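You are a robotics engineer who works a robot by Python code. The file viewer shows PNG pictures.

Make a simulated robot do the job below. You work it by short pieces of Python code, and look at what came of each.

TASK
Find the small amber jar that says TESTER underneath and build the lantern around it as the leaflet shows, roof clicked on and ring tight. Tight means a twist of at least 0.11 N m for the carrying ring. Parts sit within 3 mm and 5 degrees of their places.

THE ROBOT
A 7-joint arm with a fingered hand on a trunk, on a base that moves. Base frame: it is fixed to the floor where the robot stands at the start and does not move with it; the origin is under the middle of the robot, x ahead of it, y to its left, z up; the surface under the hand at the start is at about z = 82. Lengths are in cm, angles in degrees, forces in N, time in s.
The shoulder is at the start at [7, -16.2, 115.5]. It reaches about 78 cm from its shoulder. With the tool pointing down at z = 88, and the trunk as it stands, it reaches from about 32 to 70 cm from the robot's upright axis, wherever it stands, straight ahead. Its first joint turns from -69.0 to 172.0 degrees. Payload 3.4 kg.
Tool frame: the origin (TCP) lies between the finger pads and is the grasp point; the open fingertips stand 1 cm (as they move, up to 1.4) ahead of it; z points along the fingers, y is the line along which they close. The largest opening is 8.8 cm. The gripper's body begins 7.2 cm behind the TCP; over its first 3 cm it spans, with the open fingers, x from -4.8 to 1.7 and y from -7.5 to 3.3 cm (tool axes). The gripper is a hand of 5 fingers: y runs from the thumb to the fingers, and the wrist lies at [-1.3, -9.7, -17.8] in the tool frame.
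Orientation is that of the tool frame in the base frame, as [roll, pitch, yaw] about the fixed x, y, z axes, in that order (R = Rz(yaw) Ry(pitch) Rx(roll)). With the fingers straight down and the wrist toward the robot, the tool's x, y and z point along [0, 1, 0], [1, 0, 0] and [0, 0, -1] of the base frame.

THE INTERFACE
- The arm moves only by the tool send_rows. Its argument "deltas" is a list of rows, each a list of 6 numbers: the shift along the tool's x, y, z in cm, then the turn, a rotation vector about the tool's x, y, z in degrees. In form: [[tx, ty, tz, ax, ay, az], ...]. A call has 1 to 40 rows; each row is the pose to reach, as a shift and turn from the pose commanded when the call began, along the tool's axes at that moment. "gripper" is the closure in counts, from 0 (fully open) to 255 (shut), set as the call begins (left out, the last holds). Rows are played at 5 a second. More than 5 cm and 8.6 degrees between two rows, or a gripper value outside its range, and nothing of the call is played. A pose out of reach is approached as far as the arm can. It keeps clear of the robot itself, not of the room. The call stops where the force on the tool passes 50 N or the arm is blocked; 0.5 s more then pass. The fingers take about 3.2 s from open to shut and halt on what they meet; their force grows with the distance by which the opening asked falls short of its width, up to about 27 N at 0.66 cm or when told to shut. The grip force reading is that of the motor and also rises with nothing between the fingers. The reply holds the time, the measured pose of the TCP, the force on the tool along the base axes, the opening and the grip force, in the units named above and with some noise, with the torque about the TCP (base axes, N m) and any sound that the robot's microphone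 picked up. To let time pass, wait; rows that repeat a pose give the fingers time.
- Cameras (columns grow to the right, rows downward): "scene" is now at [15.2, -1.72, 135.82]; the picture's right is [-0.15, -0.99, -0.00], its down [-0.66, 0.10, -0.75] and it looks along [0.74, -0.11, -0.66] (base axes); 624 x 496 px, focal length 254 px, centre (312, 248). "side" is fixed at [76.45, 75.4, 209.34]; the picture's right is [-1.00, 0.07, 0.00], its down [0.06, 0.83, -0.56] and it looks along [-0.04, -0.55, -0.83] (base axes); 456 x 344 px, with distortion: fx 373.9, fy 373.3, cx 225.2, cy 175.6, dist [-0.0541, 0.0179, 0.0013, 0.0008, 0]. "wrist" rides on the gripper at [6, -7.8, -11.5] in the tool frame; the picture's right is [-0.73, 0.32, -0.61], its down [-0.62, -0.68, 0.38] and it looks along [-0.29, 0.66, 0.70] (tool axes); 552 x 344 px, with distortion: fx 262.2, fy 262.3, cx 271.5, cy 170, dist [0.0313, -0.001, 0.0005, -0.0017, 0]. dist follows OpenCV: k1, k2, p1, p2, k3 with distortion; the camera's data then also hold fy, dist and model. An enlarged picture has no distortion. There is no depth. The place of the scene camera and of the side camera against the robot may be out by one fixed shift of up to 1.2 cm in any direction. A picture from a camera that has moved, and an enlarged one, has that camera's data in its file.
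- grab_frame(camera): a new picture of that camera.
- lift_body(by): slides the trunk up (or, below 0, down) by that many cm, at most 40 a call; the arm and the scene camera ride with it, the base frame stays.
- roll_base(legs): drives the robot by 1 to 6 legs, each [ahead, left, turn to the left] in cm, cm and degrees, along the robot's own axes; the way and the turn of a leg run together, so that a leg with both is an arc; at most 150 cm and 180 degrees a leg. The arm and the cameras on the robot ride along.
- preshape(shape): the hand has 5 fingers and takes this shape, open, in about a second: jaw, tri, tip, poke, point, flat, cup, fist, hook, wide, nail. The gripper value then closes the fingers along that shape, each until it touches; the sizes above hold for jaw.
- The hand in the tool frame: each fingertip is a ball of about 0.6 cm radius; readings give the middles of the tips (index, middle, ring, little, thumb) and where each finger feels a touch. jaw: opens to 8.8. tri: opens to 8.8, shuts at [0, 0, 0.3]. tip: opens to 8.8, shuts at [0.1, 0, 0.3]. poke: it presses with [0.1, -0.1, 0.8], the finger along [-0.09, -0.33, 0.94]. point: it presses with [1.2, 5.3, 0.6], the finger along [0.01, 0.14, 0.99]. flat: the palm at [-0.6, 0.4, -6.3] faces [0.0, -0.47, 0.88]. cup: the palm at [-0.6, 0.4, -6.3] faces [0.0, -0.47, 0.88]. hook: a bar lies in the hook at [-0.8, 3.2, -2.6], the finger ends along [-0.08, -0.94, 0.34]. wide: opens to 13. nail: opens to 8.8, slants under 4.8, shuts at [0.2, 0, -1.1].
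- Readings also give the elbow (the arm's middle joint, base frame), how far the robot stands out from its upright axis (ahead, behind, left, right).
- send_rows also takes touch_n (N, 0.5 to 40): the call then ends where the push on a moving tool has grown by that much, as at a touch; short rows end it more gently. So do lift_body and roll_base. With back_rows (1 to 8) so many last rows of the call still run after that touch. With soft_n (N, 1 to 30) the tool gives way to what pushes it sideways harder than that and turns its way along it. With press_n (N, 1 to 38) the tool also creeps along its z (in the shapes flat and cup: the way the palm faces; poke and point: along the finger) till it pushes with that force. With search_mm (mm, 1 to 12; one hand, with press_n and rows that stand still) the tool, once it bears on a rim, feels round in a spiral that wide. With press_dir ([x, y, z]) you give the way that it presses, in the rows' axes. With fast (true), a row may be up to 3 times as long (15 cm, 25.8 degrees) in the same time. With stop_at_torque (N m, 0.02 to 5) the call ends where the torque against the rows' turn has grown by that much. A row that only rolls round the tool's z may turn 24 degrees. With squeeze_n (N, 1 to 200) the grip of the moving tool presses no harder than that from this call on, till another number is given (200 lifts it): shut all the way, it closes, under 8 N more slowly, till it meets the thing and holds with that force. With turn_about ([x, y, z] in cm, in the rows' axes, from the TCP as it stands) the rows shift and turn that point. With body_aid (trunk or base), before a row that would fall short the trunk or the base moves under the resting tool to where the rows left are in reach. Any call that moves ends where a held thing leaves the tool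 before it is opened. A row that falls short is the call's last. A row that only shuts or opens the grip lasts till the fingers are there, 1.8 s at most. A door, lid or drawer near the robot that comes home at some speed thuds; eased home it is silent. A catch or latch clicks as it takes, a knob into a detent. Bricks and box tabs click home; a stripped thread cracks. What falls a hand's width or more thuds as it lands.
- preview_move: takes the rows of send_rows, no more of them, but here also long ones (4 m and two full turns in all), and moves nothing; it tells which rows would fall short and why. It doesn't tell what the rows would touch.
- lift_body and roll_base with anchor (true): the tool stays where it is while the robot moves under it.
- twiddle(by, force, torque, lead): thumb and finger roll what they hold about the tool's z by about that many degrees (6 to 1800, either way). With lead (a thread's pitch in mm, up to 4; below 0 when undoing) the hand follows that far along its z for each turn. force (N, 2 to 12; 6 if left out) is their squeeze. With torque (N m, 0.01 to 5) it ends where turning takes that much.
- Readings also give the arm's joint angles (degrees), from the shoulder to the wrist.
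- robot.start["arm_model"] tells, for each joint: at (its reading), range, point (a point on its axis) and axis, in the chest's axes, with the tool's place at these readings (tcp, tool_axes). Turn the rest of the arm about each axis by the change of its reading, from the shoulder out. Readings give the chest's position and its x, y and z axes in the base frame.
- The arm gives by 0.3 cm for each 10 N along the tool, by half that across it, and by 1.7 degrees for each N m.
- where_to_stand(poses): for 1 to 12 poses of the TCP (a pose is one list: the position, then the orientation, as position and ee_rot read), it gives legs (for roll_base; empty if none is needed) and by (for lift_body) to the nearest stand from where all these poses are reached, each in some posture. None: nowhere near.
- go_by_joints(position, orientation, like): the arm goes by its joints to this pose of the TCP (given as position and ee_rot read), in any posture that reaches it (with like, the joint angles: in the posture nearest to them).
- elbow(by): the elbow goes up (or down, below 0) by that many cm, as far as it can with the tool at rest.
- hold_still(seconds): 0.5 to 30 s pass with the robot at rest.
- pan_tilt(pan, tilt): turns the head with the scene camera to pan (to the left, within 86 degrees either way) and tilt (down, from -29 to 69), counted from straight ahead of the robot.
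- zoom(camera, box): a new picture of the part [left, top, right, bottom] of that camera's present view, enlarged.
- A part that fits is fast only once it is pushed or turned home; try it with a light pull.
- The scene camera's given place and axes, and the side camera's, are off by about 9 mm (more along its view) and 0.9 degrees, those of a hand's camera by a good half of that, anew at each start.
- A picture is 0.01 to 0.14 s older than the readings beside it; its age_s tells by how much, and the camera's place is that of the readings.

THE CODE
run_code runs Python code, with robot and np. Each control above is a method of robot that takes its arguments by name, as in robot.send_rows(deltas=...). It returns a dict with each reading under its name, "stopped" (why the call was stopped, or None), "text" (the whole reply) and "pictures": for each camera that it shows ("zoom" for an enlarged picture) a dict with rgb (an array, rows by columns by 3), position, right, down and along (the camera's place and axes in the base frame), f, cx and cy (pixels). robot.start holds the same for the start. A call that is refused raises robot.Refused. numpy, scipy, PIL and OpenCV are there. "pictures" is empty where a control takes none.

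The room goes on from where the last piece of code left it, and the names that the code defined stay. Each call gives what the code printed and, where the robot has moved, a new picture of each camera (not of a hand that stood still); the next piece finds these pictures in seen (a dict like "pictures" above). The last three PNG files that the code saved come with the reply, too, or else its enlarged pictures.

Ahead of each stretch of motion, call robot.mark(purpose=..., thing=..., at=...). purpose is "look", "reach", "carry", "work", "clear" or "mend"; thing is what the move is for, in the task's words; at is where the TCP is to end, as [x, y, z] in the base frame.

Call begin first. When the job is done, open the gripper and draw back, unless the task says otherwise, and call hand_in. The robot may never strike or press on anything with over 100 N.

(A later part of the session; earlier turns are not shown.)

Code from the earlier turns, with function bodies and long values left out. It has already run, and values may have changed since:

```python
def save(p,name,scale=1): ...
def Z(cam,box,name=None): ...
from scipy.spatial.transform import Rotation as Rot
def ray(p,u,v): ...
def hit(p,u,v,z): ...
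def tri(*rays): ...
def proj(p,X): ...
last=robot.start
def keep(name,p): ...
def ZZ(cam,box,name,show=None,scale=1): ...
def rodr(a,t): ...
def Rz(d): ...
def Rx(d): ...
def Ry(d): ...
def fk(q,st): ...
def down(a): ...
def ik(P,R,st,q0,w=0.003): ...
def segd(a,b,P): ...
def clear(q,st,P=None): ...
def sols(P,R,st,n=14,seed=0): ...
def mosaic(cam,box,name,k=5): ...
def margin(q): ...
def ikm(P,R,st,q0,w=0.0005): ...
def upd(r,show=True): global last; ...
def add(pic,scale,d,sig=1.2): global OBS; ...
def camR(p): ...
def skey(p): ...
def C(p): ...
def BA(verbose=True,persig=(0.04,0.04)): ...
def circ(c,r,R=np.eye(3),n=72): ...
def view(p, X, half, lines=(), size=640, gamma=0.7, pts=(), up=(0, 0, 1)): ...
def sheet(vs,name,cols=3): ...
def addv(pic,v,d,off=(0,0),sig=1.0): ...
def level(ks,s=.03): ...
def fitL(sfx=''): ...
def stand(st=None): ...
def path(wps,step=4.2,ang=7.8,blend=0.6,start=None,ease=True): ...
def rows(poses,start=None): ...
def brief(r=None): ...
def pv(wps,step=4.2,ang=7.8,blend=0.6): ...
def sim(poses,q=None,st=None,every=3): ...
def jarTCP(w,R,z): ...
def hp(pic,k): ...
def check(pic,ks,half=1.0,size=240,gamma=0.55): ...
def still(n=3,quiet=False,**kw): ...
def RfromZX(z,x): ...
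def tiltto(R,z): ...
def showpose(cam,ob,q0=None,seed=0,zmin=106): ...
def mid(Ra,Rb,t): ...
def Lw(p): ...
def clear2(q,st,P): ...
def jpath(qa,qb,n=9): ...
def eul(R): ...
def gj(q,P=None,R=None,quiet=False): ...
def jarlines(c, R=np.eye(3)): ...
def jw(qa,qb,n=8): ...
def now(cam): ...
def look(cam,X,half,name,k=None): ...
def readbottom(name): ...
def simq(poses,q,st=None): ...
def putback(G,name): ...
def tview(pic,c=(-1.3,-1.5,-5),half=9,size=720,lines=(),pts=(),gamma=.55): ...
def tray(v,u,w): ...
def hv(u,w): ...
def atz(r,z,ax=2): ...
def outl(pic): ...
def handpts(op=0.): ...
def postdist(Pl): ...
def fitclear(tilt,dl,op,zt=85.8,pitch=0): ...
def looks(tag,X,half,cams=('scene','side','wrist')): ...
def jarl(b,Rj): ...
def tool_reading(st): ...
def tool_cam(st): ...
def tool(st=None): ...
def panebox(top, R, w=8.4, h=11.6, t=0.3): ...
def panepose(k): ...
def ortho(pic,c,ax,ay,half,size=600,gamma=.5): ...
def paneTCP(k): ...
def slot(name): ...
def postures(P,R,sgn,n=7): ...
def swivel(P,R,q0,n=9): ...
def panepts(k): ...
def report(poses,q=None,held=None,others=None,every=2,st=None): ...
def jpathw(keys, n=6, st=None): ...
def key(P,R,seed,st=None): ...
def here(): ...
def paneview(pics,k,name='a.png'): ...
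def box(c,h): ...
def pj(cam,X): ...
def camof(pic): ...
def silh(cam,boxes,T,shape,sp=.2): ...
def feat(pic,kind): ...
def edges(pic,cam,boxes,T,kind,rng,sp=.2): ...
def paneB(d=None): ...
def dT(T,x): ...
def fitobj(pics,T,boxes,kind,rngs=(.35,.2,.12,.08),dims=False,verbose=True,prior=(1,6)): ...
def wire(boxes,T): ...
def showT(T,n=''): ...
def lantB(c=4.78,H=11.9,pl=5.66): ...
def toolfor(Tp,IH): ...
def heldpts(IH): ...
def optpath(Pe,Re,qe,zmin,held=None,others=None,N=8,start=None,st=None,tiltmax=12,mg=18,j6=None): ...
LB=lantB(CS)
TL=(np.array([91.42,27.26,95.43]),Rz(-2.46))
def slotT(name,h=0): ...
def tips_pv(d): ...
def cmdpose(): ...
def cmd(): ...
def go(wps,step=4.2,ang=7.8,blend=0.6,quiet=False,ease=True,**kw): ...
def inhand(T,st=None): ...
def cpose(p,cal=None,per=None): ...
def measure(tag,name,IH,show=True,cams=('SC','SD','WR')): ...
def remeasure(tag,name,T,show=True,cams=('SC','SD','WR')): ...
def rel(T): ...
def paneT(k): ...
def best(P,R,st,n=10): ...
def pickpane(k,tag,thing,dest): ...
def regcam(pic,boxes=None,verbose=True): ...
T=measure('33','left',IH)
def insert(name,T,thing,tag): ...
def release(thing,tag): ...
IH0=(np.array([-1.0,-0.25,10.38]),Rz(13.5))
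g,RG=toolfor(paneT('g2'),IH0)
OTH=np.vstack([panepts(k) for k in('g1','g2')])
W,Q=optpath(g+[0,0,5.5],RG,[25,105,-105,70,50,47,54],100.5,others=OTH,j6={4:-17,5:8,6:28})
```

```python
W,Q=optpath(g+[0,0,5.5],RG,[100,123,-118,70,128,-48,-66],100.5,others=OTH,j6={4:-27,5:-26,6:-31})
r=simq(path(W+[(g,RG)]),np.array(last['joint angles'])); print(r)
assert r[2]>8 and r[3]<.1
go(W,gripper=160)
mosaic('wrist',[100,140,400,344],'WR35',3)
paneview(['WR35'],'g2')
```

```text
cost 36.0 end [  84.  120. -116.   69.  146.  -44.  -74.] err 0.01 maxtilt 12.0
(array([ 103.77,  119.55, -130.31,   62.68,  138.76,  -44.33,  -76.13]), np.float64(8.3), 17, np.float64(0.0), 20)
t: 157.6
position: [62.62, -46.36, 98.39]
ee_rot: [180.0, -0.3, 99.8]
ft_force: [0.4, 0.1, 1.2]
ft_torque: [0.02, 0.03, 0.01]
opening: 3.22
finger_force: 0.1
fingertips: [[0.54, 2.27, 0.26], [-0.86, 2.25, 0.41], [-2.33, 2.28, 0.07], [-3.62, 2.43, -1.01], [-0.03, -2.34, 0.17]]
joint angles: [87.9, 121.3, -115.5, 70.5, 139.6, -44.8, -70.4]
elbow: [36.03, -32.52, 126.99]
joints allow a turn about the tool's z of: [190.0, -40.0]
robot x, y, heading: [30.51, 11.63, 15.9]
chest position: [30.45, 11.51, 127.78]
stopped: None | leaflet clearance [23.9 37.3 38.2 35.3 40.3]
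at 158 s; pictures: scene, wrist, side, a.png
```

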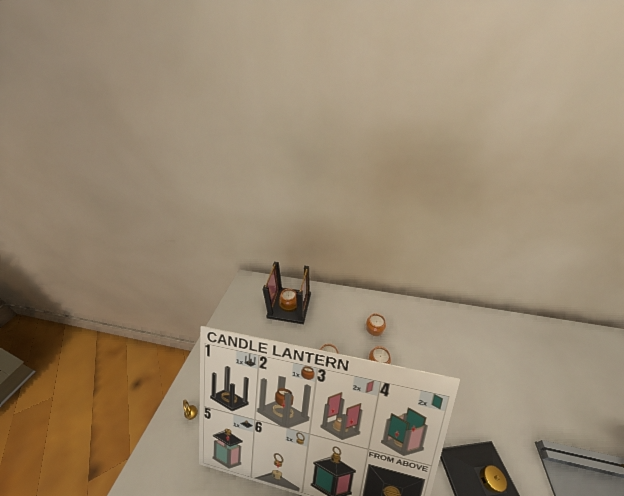

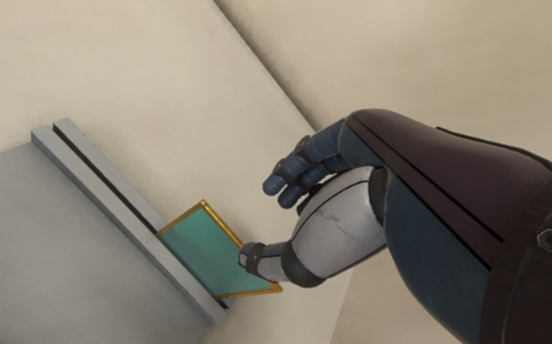

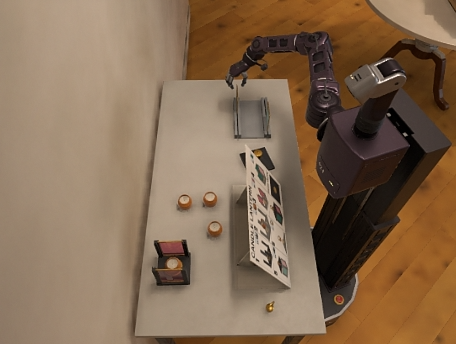

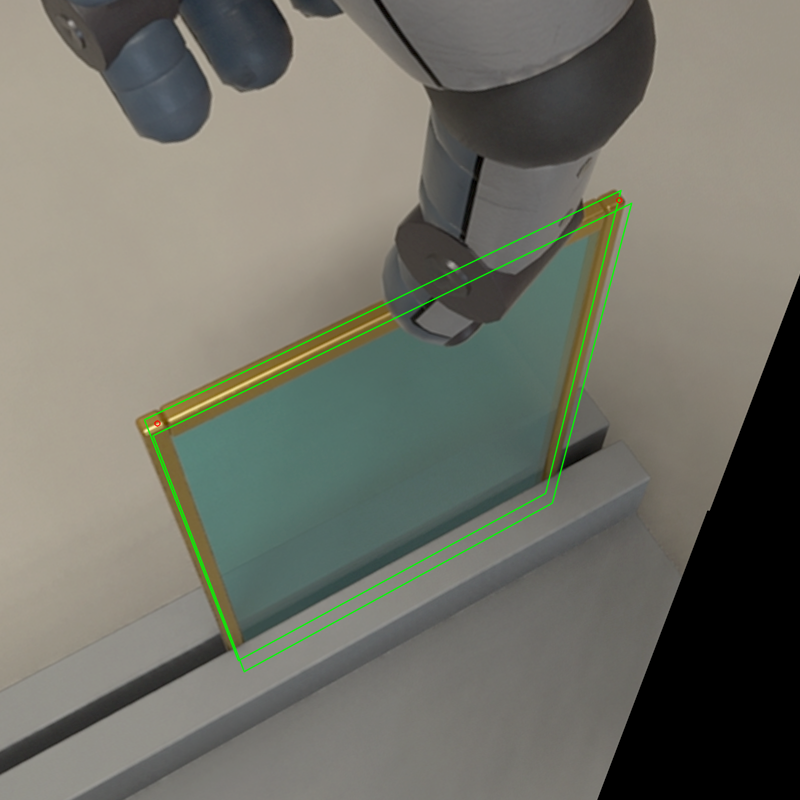

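```python
IH=pickpane('g2','36','green pane','far')
OTH2=panepts('g1')
hv_=toolfor(slotT('far',2.2),IH)
W2,Q2=optpath(*hv_,[101,9,-115,58,80,-52,65],101,held=heldpts(IH),others=OTH2,j6={2:-28,3:-26,4:-32})
report(path(W2+[toolfor(slotT('far',-11.9),IH)]),held=heldpts(IH),others=OTH2); pv(W2+[toolfor(slotT('far',-11.9),IH)]);
```

```text
[62.56, -46.31, 93.01] [ 62.52 -46.36  92.88] None
t: 160.9
position: [62.59, -46.49, 92.89]
ee_rot: [179.9, -0.4, 99.9]
ft_force: [0.3, 0.0, 0.0]
mean force: [0.18, -0.07, 0.13]
ft_torque: [-0.01, -0.05, 0.04]
opening: 0.0
finger_force: 26.4
fingertips: [[0.45, 0.42, 0.41], [-0.98, 0.1, 0.31], [-2.37, -0.2, 0.06], [-3.56, 0.01, -0.96], [0.12, -0.71, 0.2]]
touch: [[0.6, 0.11, 0.45], [-0.87, -0.22, 0.33], [-2.35, -0.53, -0.03], -, [0.0, -0.31, 0.19]]
joint angles: [103.1, 120.0, -129.1, 63.9, 137.7, -44.1, -74.9]
elbow: [36.94, -32.07, 122.68]
joints allow a turn about the tool's z of: [50.0, -30.0]
robot x, y, heading: [30.51, 11.63, 15.9]
chest position: [30.57, 11.5, 127.49]
stopped: None | leaflet clearance [23.5 35.2 38.4 34.7 40.2]
t: 162.2
position: [62.49, -46.4, 96.83]
ee_rot: [180.0, -0.3, 99.8]
ft_force: [-0.3, -0.8, -1.3]
ft_torque: [0.02, 0.0, 0.02]
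opening: 0.0
finger_force: 26.9
fingertips: [[0.45, 0.42, 0.41], [-1.06, 0.1, 0.13], [-2.3, -0.33, -0.01], [-3.56, 0.01, -0.96], [0.17, -0.6, 0.25]]
touch: [[0.61, 0.22, 0.43], [-0.92, -0.35, 0.25], [-2.15, -0.57, -0.07], -, [0.11, -0.25, 0.13]]
joint angles: [94.0, 121.7, -118.4, 69.2, 135.4, -45.7, -69.5]
elbow: [35.78, -32.19, 125.05]
joints allow a turn about the tool's z of: [60.0, -30.0]
robot x, y, heading: [30.51, 11.63, 15.9]
chest position: [30.54, 11.5, 127.49]
stopped: None | leaflet clearance [23.7 36.7 38.2 35.1 40.2]
  WR36 99 med -0.09 mad 0.15;  SD36 90 med 0.33 mad 0.7; sd [0.03 0.01 0.01 0.05 0.16 0.11] []
inhand [-1.23 -0.6  10.2 ] [ 1.23 -2.38 16.6 ]
cost 57.5 end [ 100.   11. -118.   61.   77.  -49.   65.] err 0.01 maxtilt 9.0
 0 [ 64.2 -45.4  97.5] [  94  120 -118   70  136  -45  -68] e0.0 m26 leaf 23.7 lant 54.3 oth 10.3 | held leaf 37.6 lant 68.5 jars 43.5 oth 14.8
 2 [ 70.9 -41.4  99.9] [  90  115 -113   77  134  -39  -58] e0.0 m30 leaf 23.6 lant 54.3 oth 15.6 | held leaf 34.7 lant 62.5 jars 37.8 oth 21.3
 4 [ 77.2 -36.5 100.9] [  87  108 -110   81  131  -32  -48] e0.0 m33 leaf 23.3 lant 54.3 oth 21.5 | held leaf 32.1 lant 56.1 jars 32.3 oth 27.4
 6 [ 82.9 -30.6 101. ] [  83  100 -106   84  123  -26  -34] e0.0 m40 leaf 21.1 lant 49.9 oth 24.2 | held leaf 30.5 lant 49.5 jars 26.8 oth 32.8
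 8 [ 87.7 -24.  101.1] [  83   90 -104   84  111  -27  -18] e0.0 m42 leaf 18.5 lant 43.2 oth 25.9 | held leaf 29.7 lant 42.4 jars 20.0 oth 37.6
10 [ 91.7 -17.  102.1] [  87   80 -104   82  101  -32   -2] e0.0 m43 leaf 18.1 lant 36.2 oth 27.0 | held leaf 29.9 lant 35.2 jars 14.3 oth 42.6
12 [ 94.8  -9.5 103.5] [  90   69 -105   80   94  -37   11] e0.0 m42 leaf 17.6 lant 29.0 oth 29.2 | held leaf 31.4 lant 27.6 jars 11.1 oth 47.6
14 [ 97.2  -1.8 104.8] [  93   57 -106   77   88  -40   23] e0.0 m40 leaf 16.0 lant 22.0 oth 32.1 | held leaf 32.8 lant 20.1 jars 11.1 oth 52.7
16 [ 98.6   6.1 106.2] [  95   46 -107   74   82  -44   34] e0.0 m37 leaf 15.0 lant 15.6 oth 35.0 | held leaf 33.5 lant 12.5 jars 12.8 oth 57.9
18 [ 99.   14.2 107.5] [  96   34 -108   70   77  -48   46] e0.0 m33 leaf 14.8 lant 10.7 oth 37.4 | held leaf 33.3 lant 5.6 jars 16.2 oth 63.1
20 [ 97.7  22.2 107.9] [  97   22 -108   66   72  -51   57] e0.0 m29 leaf 15.0 lant 8.0 oth 38.7 | held leaf 31.5 lant 2.8 jars 20.3 oth 67.6
22 [ 96.3  27.7 105.4] [  94   13 -109   61   68  -52   64] e0.0 m29 leaf 14.0 lant 5.4 oth 39.1 | held leaf 30.2 lant 0.4 jars 21.8 oth 70.8
24 [96.3 28.  97.5] [  85    9 -112   54   63  -45   67] e0.0 m32 leaf 10.3 lant -2.5 oth 38.7 | held leaf 32.4 lant 0.3 jars 20.2 oth 70.9
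26 [96.3 28.  93.8] [  81    7 -113   48   61  -41   67] e0.0 m27 leaf 8.1 lant -4.1 oth 38.5 | held leaf 34.1 lant 0.0 jars 20.2 oth 70.9
27 rows: every row is in reach
fingertips at the last pose, as now bent (base frame): [[96.5, 28.6, 93.1], [96.6, 27.1, 93.2], [96.5, 25.7, 93.4], [97.1, 24.5, 94.3], [95.6, 28.0, 93.2]]
at 162 s; pictures: scene, wrist, side, a.png
```

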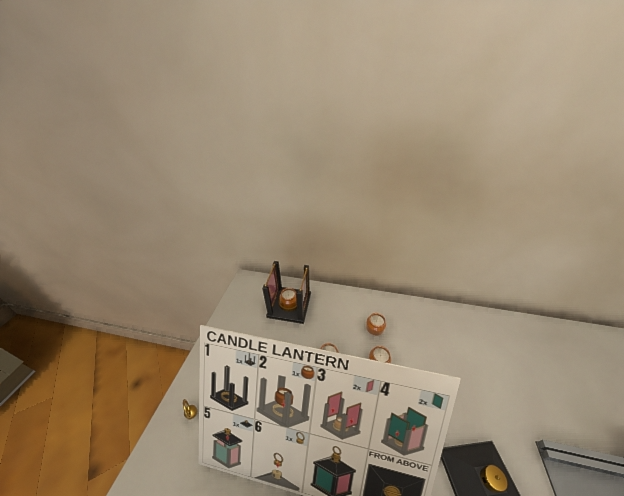

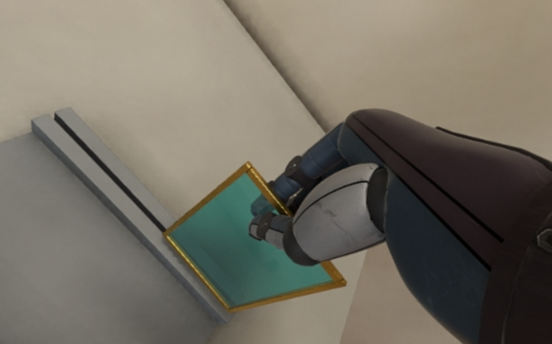

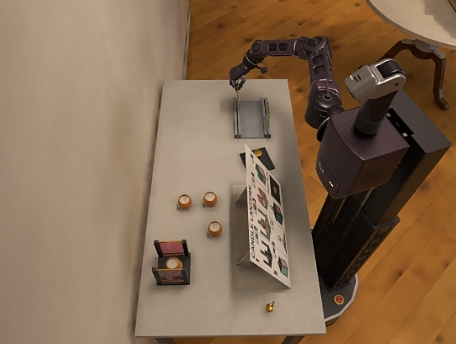

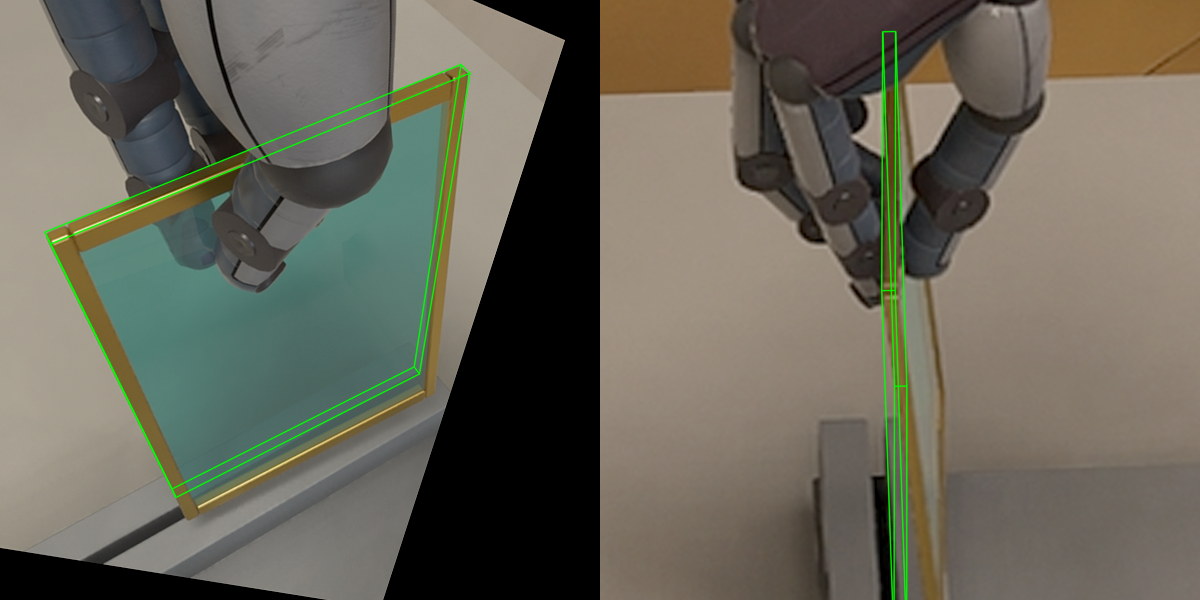

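```python
IH1=(np.array([-0.96,-1.29,10.2]),Rot.from_euler('xyz',[4.72,-1.07,16.72],degrees=True).as_matrix())
P,R=cmd(); T=fitobj(['WR36','SD36'],(P+R@IH1[0],R@IH1[1]),paneB(),'gold',(.5,.3,.15,.08)); IH=inhand(T); showT(IH)
sheet([view(p,T[0]+[0,0,7],7,wire(paneB(),T),600,.7) for p in ['WR36','SD36']],'a.png')
hv_=toolfor(slotT('far',2.2),IH)
W2,Q2=optpath(*hv_,[101,9,-115,58,80,-52,65],101,held=heldpts(IH),others=OTH2,j6={2:-28,3:-26,4:-32})
W2=[(w[0]-[d,0,-.2*d],w[1]) for w,d in zip(W2,[0,0,1,2.5,3.8,4.3,3.2,0])]
report(path(W2+[toolfor(slotT('far',-11.9),IH)]),held=heldpts(IH),others=OTH2); pv(W2+[toolfor(slotT('far',-11.9),IH)]);
```

```text
WR36 191 med 0.14 mad 0.15;  SD36 106 med 0.25 mad 0.25; sd [0.   0.01 0.01 0.04 0.03 0.06] []
 [-1.01 -1.43 10.15] [ 5.51 -2.51 16.56]
cost 58.9 end [  97.   14. -110.   66.   63.  -53.   69.] err 0.01 maxtilt 9.0
 0 [ 64.2 -45.4  97.5] [  94  120 -118   71  135  -44  -67] e0.0 m26 leaf 23.7 lant 54.3 oth 10.3 | held leaf 37.5 lant 68.5 jars 43.6 oth 13.9
 2 [ 71.  -41.2 100. ] [  89  115 -112   77  133  -39  -57] e0.0 m30 leaf 23.6 lant 54.3 oth 15.7 | held leaf 34.4 lant 62.5 jars 37.7 oth 20.7
 4 [ 77.3 -36.  101. ] [  85  108 -108   83  129  -31  -46] e0.0 m35 leaf 23.3 lant 54.3 oth 21.6 | held leaf 31.7 lant 55.9 jars 31.9 oth 26.9
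 6 [ 82.8 -29.8 101. ] [  81  100 -104   86  119  -26  -30] e0.0 m43 leaf 20.3 lant 49.1 oth 24.4 | held leaf 29.7 lant 48.9 jars 26.2 oth 32.3
 8 [ 87.  -22.6 101.5] [  81   91 -101   89  103  -27   -9] e0.0 m46 leaf 17.0 lant 41.9 oth 26.0 | held leaf 28.0 lant 41.3 jars 18.8 oth 36.6
10 [ 89.9 -15.  103.1] [ 84  83 -99  92  89 -34   9] e0.0 m46 leaf 15.9 lant 34.4 oth 26.7 | held leaf 27.2 lant 33.5 jars 12.4 oth 40.7
12 [ 91.9  -7.  104.7] [ 88  73 -98  94  78 -41  26] e0.0 m39 leaf 17.2 lant 27.1 oth 28.3 | held leaf 27.8 lant 25.6 jars 9.3 oth 45.3
14 [ 93.4   1.1 106.2] [ 90  61 -98  94  70 -48  40] e0.0 m33 leaf 16.3 lant 20.0 oth 30.8 | held leaf 28.5 lant 17.7 jars 10.0 oth 50.4
16 [ 94.8   9.2 107.6] [ 91  49 -97  90  64 -54  51] e0.0 m27 leaf 14.6 lant 13.8 oth 33.9 | held leaf 29.2 lant 10.0 jars 12.0 oth 56.4
18 [ 95.9  17.4 108.4] [ 92  34 -98  82  59 -58  60] e0.0 m23 leaf 13.8 lant 9.5 oth 36.8 | held leaf 29.8 lant 3.1 jars 16.7 oth 62.8
20 [ 96.3  25.5 107.8] [  92   20 -100   71   57  -58   66] e0.0 m23 leaf 13.5 lant 8.0 oth 38.5 | held leaf 29.8 lant 2.7 jars 21.9 oth 69.0
22 [ 96.4  28.  101.7] [  85   14 -102   63   51  -53   69] e0.0 m27 leaf 10.8 lant 1.7 oth 38.4 | held leaf 31.0 lant 0.0 jars 20.7 oth 70.9
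24 [96.4 28.  95. ] [  78   10 -104   54   47  -46   71] e0.0 m33 leaf 7.4 lant -4.0 oth 37.9 | held leaf 33.5 lant 0.3 jars 20.2 oth 70.9
25 [96.4 28.  93.8] [  77   10 -104   52   46  -45   71] e0.0 m32 leaf 6.7 lant -4.0 oth 37.8 | held leaf 34.1 lant 0.0 jars 20.2 oth 70.9
26 rows: every row is in reach
fingertips at the last pose, as now bent (base frame): [[96.6, 28.6, 93.1], [96.7, 27.1, 93.3], [96.6, 25.7, 93.4], [97.1, 24.5, 94.4], [95.7, 28.0, 93.2]]
at 162 s; pictures: scene, wrist, side, a.png
```

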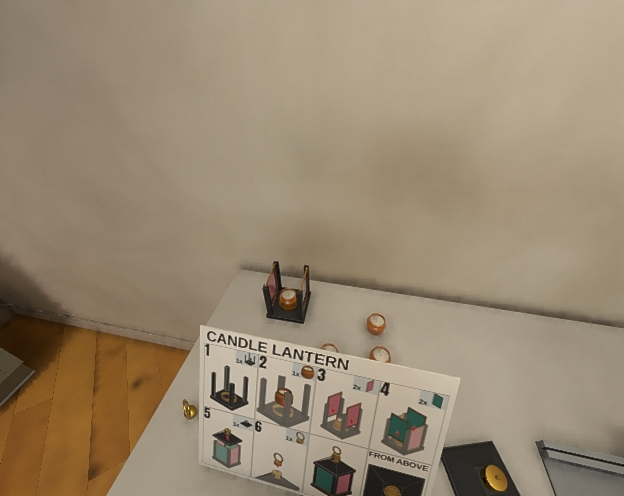

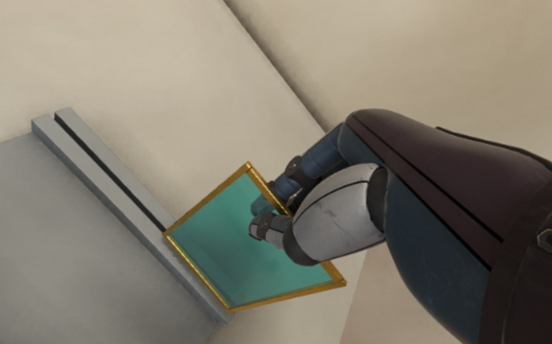

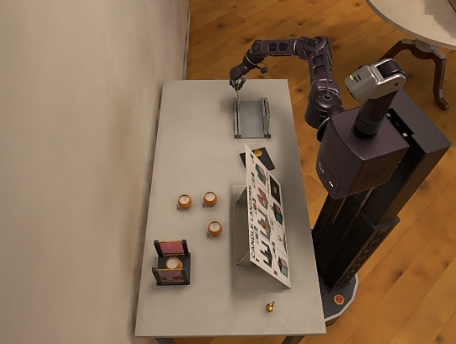

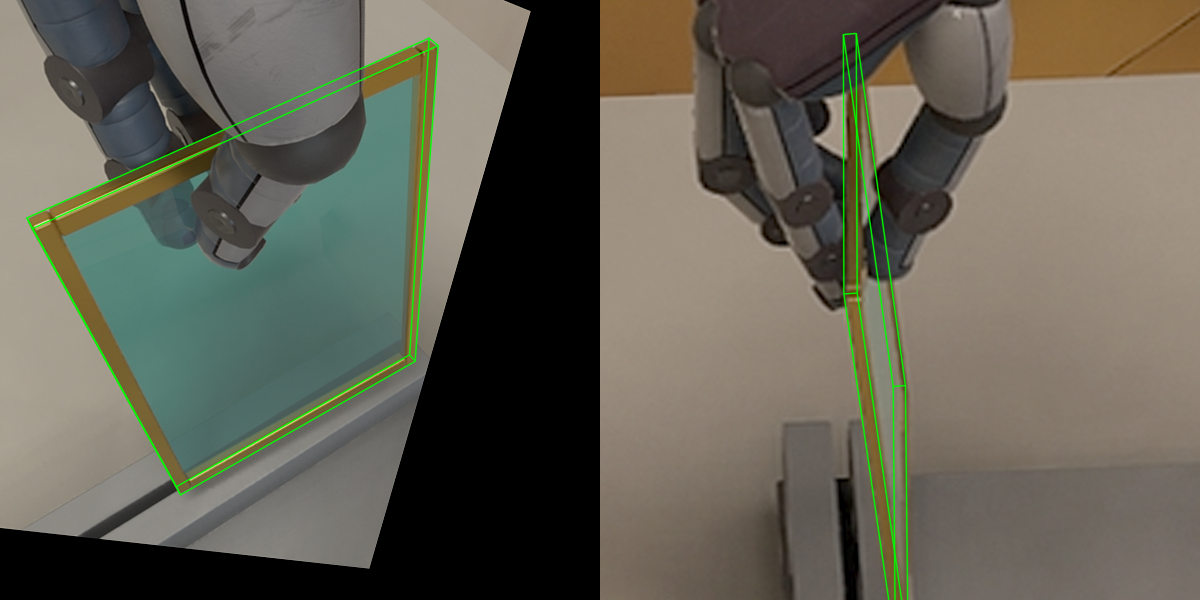

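```python
go(W2,step=4)
T=measure('37','far',IH)
```

```text
t: 168.2
position: [96.42, 27.99, 107.92]
ee_rot: [174.0, -1.0, 104.2]
ft_force: [0.3, 0.1, -0.3]
ft_torque: [0.01, 0.02, 0.0]
opening: 0.0
finger_force: 27.0
fingertips: [[0.45, 0.42, 0.41], [-1.06, 0.1, 0.13], [-2.33, -0.26, -0.03], [-3.56, 0.01, -0.96], [-0.05, -0.71, 0.18]]
touch: [[0.58, 0.13, 0.33], [-0.88, -0.26, 0.18], [-2.29, -0.69, -0.13], -, [-0.16, -0.38, 0.21]]
joint angles: [87.3, 16.5, -92.0, 67.3, 51.3, -62.0, 63.9]
elbow: [72.7, 1.13, 126.48]
joints allow a turn about the tool's z of: [50.0, -70.0]
robot x, y, heading: [30.51, 11.63, 15.9]
chest position: [30.84, 11.72, 127.79]
stopped: None | leaflet clearance [12.4 14.8 21.4 19.2 23.8]
 reg SC37 313 [-0.04  0.05  0.05 -0.01 -0.01 -0.03] mad 0.24
 reg SD37 291 [ 0.01  0.01 -0.    0.    0.01 -0.  ] mad 0.12
 reg WR37 228 [-0.02 -0.07  0.01 -0.06 -0.01  0.01] mad 0.09
  SC37 177 med 0.46 mad 0.47;  SD37 128 med 0.04 mad 0.18;  WR37 170 med -0.03 mad 0.18; sd [0.01 0.01 0.01 0.04 0.04 0.05] []
corner -1 along,across,depth [-0.003, -0.126, -2.182]
corner 1 along,across,depth [-0.003, -0.109, -2.232]
height 2.21 rot [0.45 0.34 0.11]
inhand [-1.11 -1.56 10.14] [ 6.01 -2.49 16.66]
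at 168 s; pictures: scene, wrist, side, a.png
```

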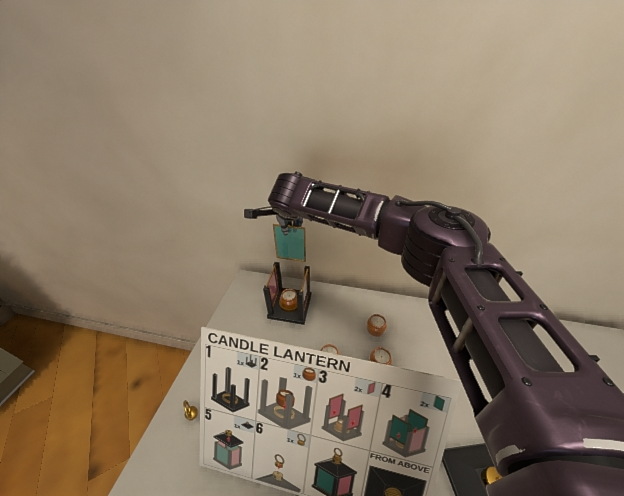

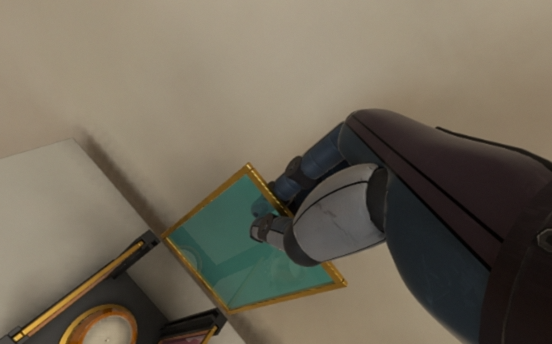

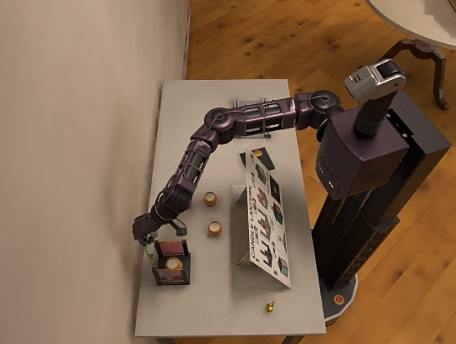

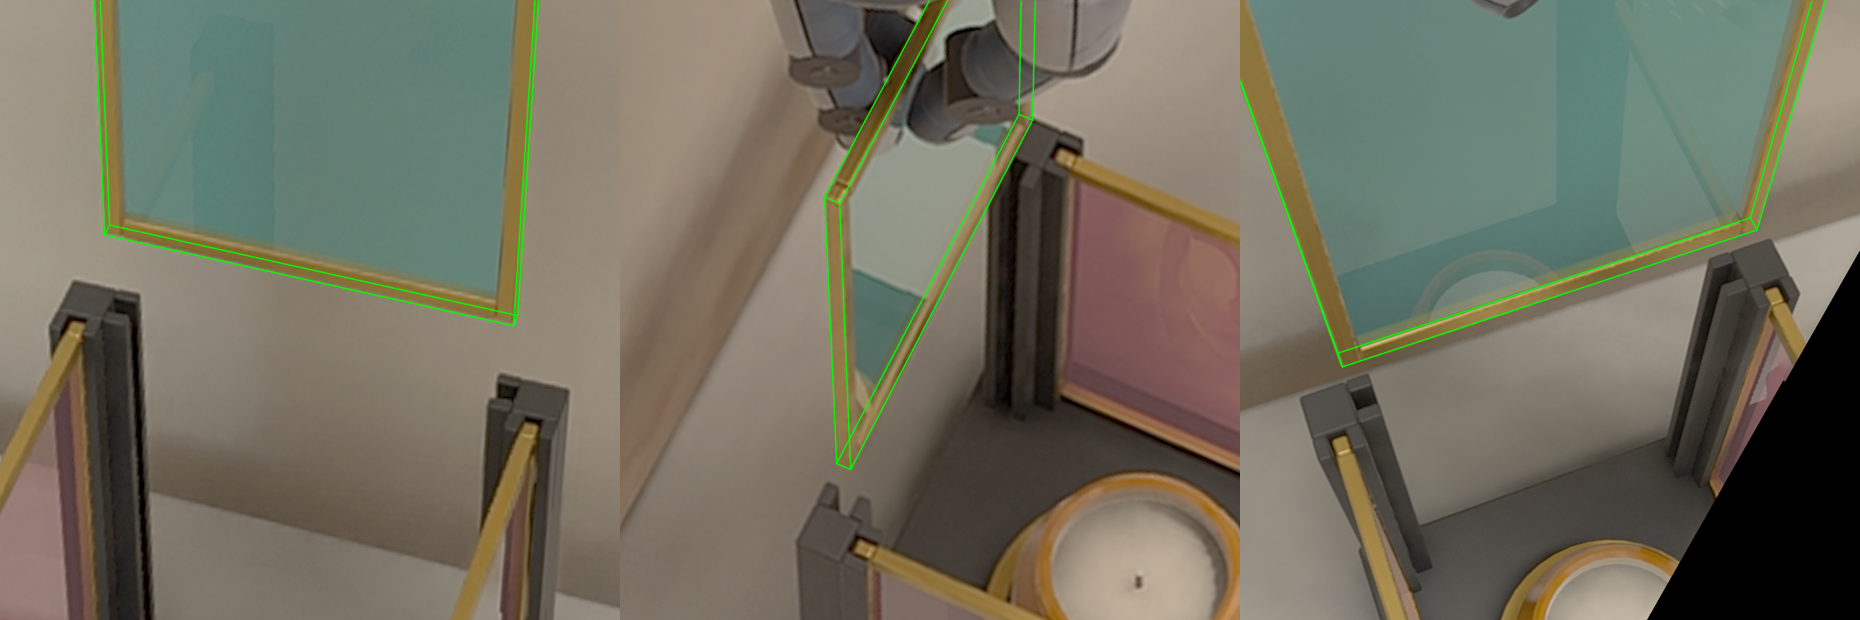

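```python
IH=rel(T)
go([toolfor(slotT('far',0.3),IH)],step=1.0,ang=2,quiet=True)
T=measure('38','far',IH)
```

```text
reg SC38 307 [-0.05  0.04  0.06 -0.01 -0.01 -0.03] mad 0.22
 reg SD38 253 [ 0.01  0.01 -0.    0.    0.01 -0.  ] mad 0.12
 reg WR38 213 [-0.02  0.    0.04 -0.05 -0.    0.04] mad 0.08
  SC38 192 med 0.5 mad 0.51;  SD38 118 med -0.02 mad 0.27;  WR38 183 med 0.15 mad 0.18; sd [0.   0.01 0.01 0.04 0.03 0.05] []
corner -1 along,across,depth [0.073, -0.015, -0.335]
corner 1 along,across,depth [0.073, -0.11, -0.367]
height 0.35 rot [ 0.05  0.21 -0.64]
inhand [-1.   -1.55 10.11] [ 6.07 -2.23 15.9 ]
at 169 s; pictures: scene, wrist, side, a.png
```

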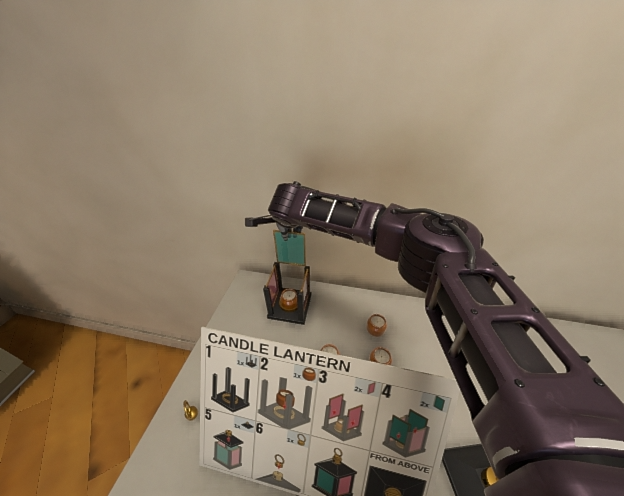

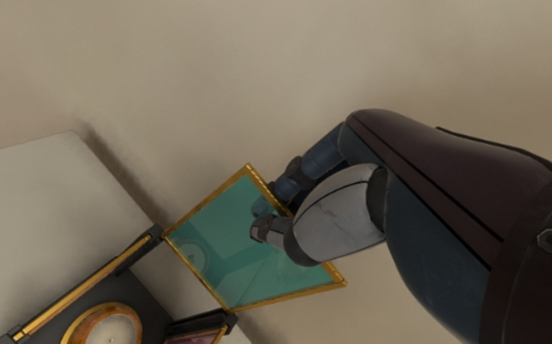

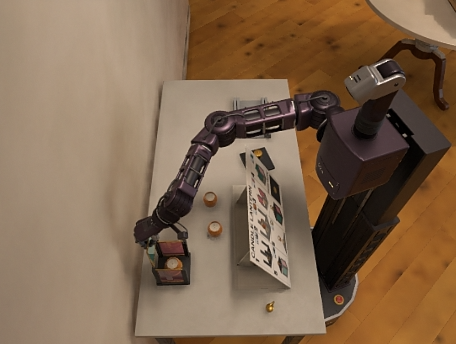

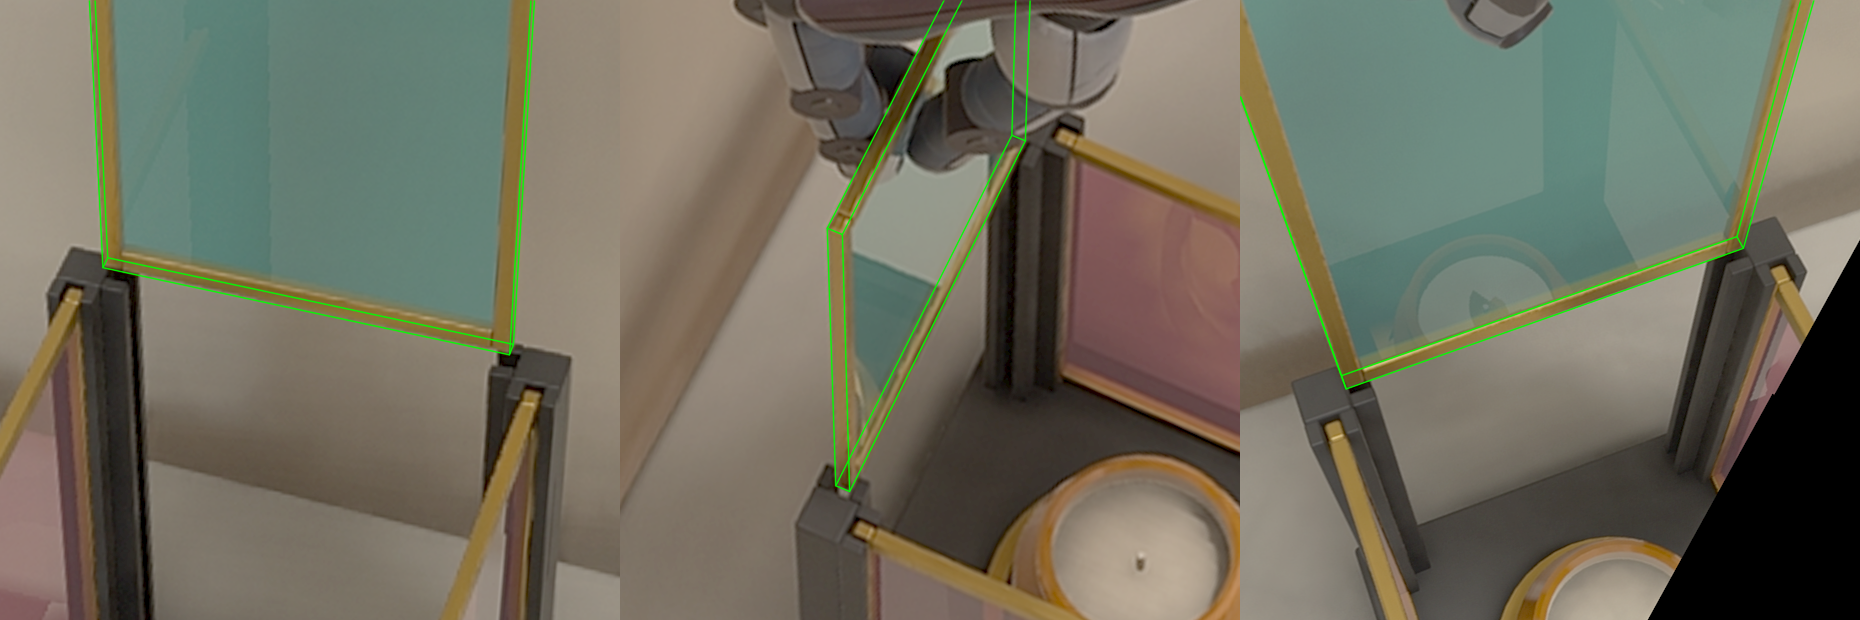

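```python
def insert(name,T,thing,tag):
    IH=rel(T); h0=T[0][2]-TL[0][2]
    robot.mark(purpose='work',thing=thing+' into the grooves',at=toolfor(slotT(name,-11.9),IH)[0].tolist())
    hs=np.r_[h0*.75,h0*.4,np.linspace(-.05,-1,4),np.linspace(-1.5,-11.4,21),[-11.7,-12,-12.3]]
    upd(robot.send_rows(deltas=rows([toolfor(slotT(name,h),IH) for h in hs],cmd()),touch_n=4),False); brief()
    d=(cmd()[0]+cmd()[1]@IH[0]-TL[0])[2]; print('depth by command',d)
    if d<-11.7: release(thing,tag)
    return IH
IH=insert('far',T,'green pane','39')
```

```text
t: 175.8
position: [96.58, 28.14, 93.65]
ee_rot: [173.7, -0.2, 103.6]
ft_force: [-0.5, -0.4, -0.3]
ft_torque: [-0.04, -0.02, -0.07]
opening: 0.0
finger_force: 27.1
fingertips: [[0.41, 0.3, 0.43], [-1.06, 0.1, 0.13], [-2.17, -0.19, 0.03], [-3.56, 0.01, -0.96], [-0.05, -0.71, 0.18]]
touch: [[0.53, 0.12, 0.34], [-0.88, -0.3, 0.11], [-2.1, -0.53, -0.03], -, [-0.05, -0.48, 0.17]]
joint angles: [73.3, 10.3, -96.1, 53.0, 40.1, -48.8, 68.8]
elbow: [70.89, 3.56, 118.45]
joints allow a turn about the tool's z of: [40.0, -30.0]
robot x, y, heading: [30.51, 11.63, 15.9]
chest position: [30.61, 11.73, 127.5]
stopped in row 30: the force on the tool changed by as much as was asked; the commanded pose now lies on the row's line, as far along as the tool got
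stopped: stopped in row 30: the force on the tool changed by as much as was asked; the commanded pose now lies on the row's line, as far along as the tool got | leaflet clearance [ 5.4  6.8 15.3 16.4 24.8]
depth by command -11.950142036986705
3.0
  SD39 160 med -0.01 mad 0.24; sd [0.02 0.06 0.13 0.48 0.17 0.08] []
 [91.38 27.45 95.95] [ 1.35  0.18 -2.25]
at 178 s; pictures: scene, wrist, side, a.png
```

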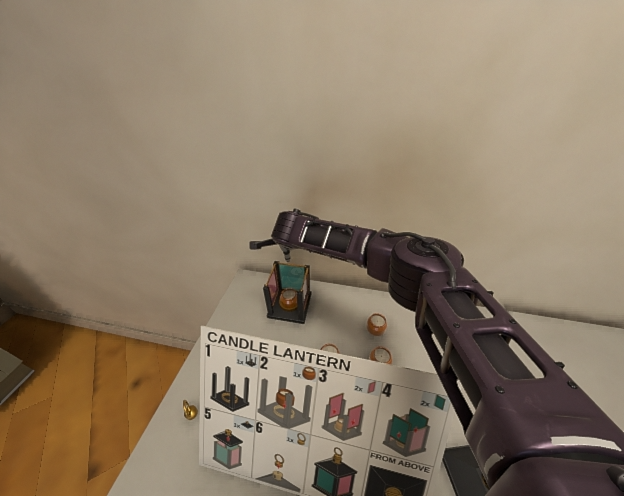

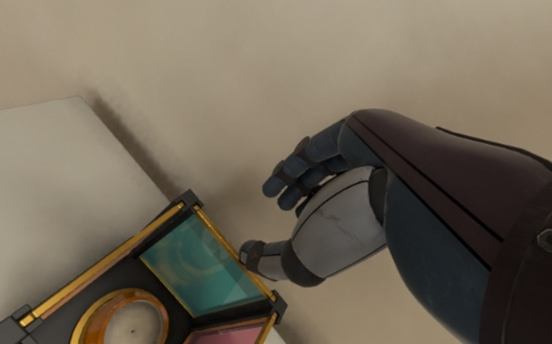

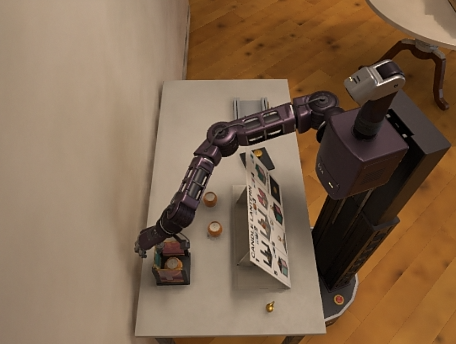

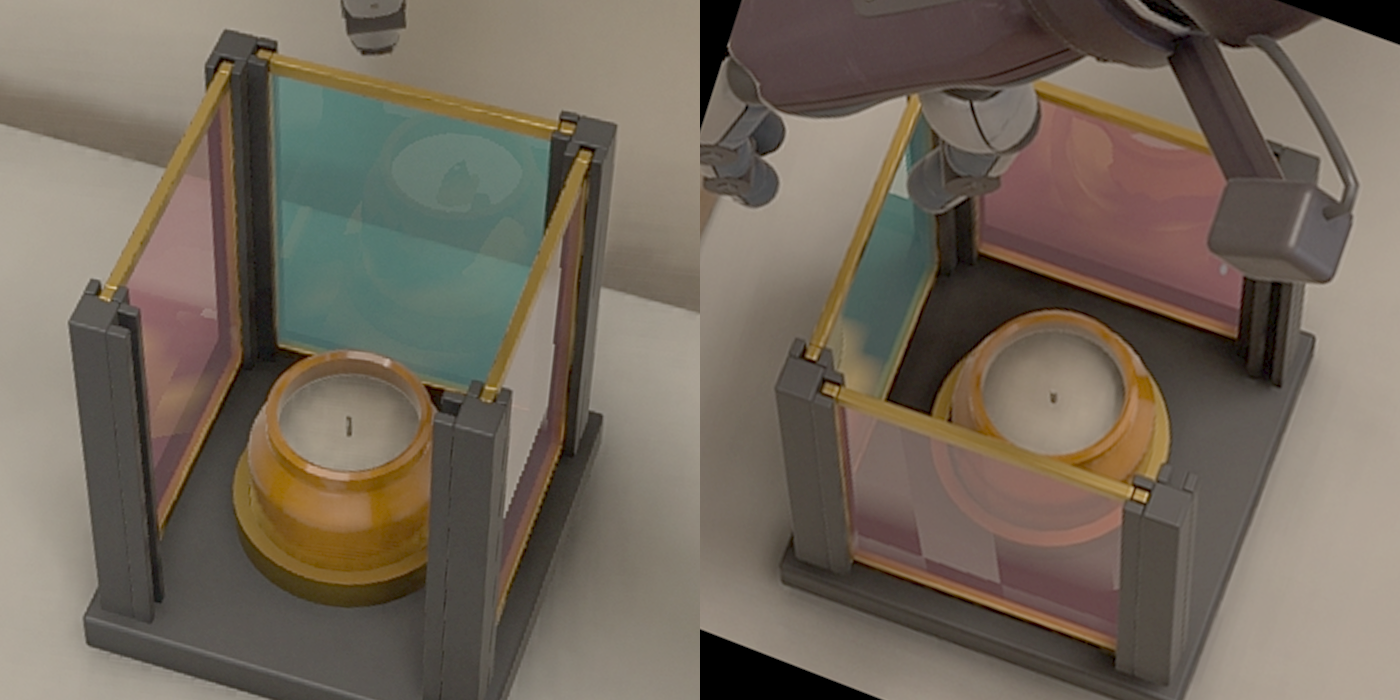

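```python
g,RG=toolfor(paneT('g1'),IH0); OTH=panepts('g1')
W,Q=optpath(g+[0,0,5.5],RG,[22,118,-112,108,75,48,10],100.5,others=OTH,j6={5:-14,6:12,7:33})
print(Q.round())
qe=report(path(W+[(g,RG)]),others=OTH); pv(W+[(g,RG)]);
```

```text
cost 54.4 end [  40.  131. -123.  110.   50.   31.   28.] err 0.01 maxtilt 12.0
[[  78.   33.  -91.   79.   45.  -52.   63.]
 [  76.   51.  -91.   92.   47.  -45.   59.]
 [  72.   69.  -90.  103.   49.  -37.   54.]
 [  68.   87.  -90.  111.   50.  -26.   49.]
 [  60.  105.  -93.  118.   51.  -13.   44.]
 [  48.  121. -100.  117.   50.   12.   39.]
 [  40.  128. -112.  112.   50.   32.   33.]
 [  40.  131. -123.  110.   50.   31.   28.]]
 0 [96.5 25.9 99.8] [ 79  18 -93  66  43 -55  67] e0.0 m25 leaf 8.4 lant 0.3 oth 37.2
 2 [ 96.1  17.6 100.4] [ 78  35 -92  80  45 -51  64] e0.0 m30 leaf 9.0 lant 2.8 oth 34.0
 4 [ 94.3   9.5 100.5] [ 77  50 -93  92  47 -45  61] e0.0 m36 leaf 11.2 lant 9.9 oth 30.2
 6 [ 91.4   1.8 100.5] [ 76  65 -93 101  47 -38  58] e0.0 m42 leaf 11.2 lant 17.5 oth 27.0
 8 [ 87.5  -5.6 100.5] [ 74  79 -95 108  48 -31  54] e0.0 m35 leaf 9.9 lant 24.9 oth 25.6
10 [ 82.5 -12.2 100.5] [ 72  93 -97 114  50 -23  48] e0.0 m29 leaf 6.6 lant 31.6 oth 24.9
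12 [ 76.6 -18.  100.5] [ 65 107 -98 118  54 -13  39] e0.0 m25 leaf 8.4 lant 38.3 oth 22.0
14 [ 70.2 -23.3 100.5] [ 51 118 -98 118  53   5  37] e0.0 m25 leaf 14.3 lant 45.1 oth 15.8
16 [ 63.2 -27.9 100.5] [  45  126 -106  116   48   20   37] e0.0 m21 leaf 19.0 lant 51.9 oth 8.4
18 [ 56.  -31.9  99.8] [  42  130 -116  112   47   30   34] e0.0 m17 leaf 22.9 lant 54.2 oth 3.4
20 [ 50.6 -34.5  96.3] [  45  128 -126  108   51   29   26] e0.0 m18 leaf 23.6 lant 54.2 oth -2.4
22 [ 50.2 -34.6  92.9] [  51  124 -133  105   56   29   20] e0.0 m13 leaf 23.6 lant 54.2 oth -3.6
23 rows: every row is in reach
fingertips at the last pose, as now bent (base frame): [[52.2, -33.8, 92.7], [52.4, -35.1, 92.7], [52.7, -36.5, 92.9], [53.0, -37.8, 94.0], [48.0, -35.0, 92.8]]
at 178 s; pictures: scene, wrist, side
```

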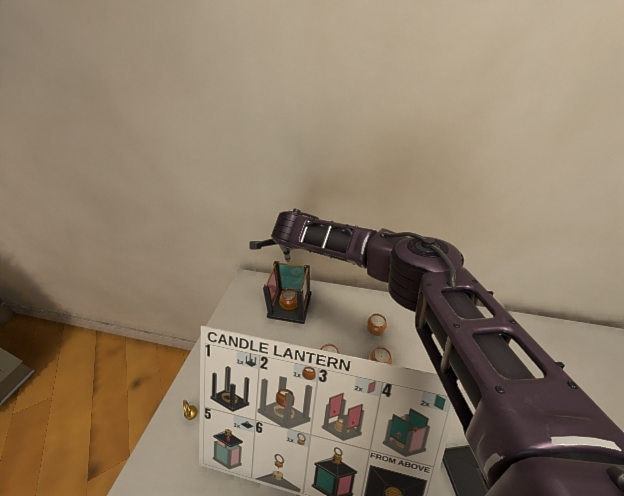

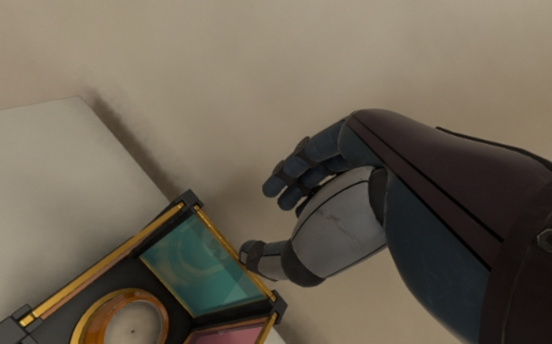

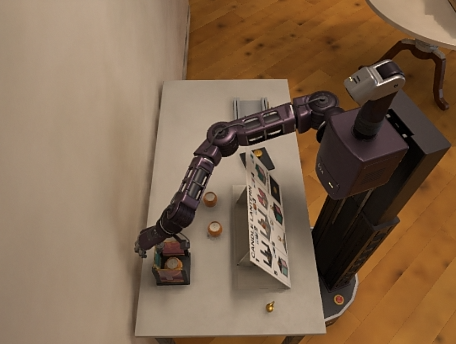

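```python
robot.mark(purpose='reach',thing='second green pane',at=g.tolist())
go(W,gripper=160)
mosaic('wrist',[100,140,400,344],'WR40',3)
paneview(['WR40'],'g1')
looks('40',TL[0]-[0,0,5],10,('scene','side')); showT(fitobj(['SD40','SC40'],TL,LB,'dark',(.2,.12,.08)))
```

```text
t: 183.8
position: [50.2, -34.34, 98.49]
ee_rot: [179.9, 0.2, 100.2]
ft_force: [0.1, -0.5, -0.1]
ft_torque: [0.0, 0.04, 0.02]
opening: 3.22
finger_force: 0.1
fingertips: [[0.52, 2.19, 0.34], [-0.91, 2.15, 0.26], [-2.37, 2.37, 0.07], [-3.65, 2.41, -1.01], [0.02, -2.35, 0.21]]
joint angles: [38.4, 130.9, -122.6, 111.3, 52.4, 31.0, 25.5]
elbow: [36.49, -29.1, 140.81]
joints allow a turn about the tool's z of: [20.0, -260.0]
robot x, y, heading: [30.51, 11.63, 15.9]
chest position: [30.42, 11.47, 127.47]
stopped: None | leaflet clearance [23.8 35.1 28.2 30.2 30.9]
  SD40 375 med 0.03 mad 0.23;  SC40 328 med 0.24 mad 0.26; sd [0.01 0.01 0.01 0.05 0.06 0.03] []
 [91.44 27.24 95.4 ] [ 0.1  -0.05 -2.42]
at 184 s; pictures: scene, wrist, side, a.png
```

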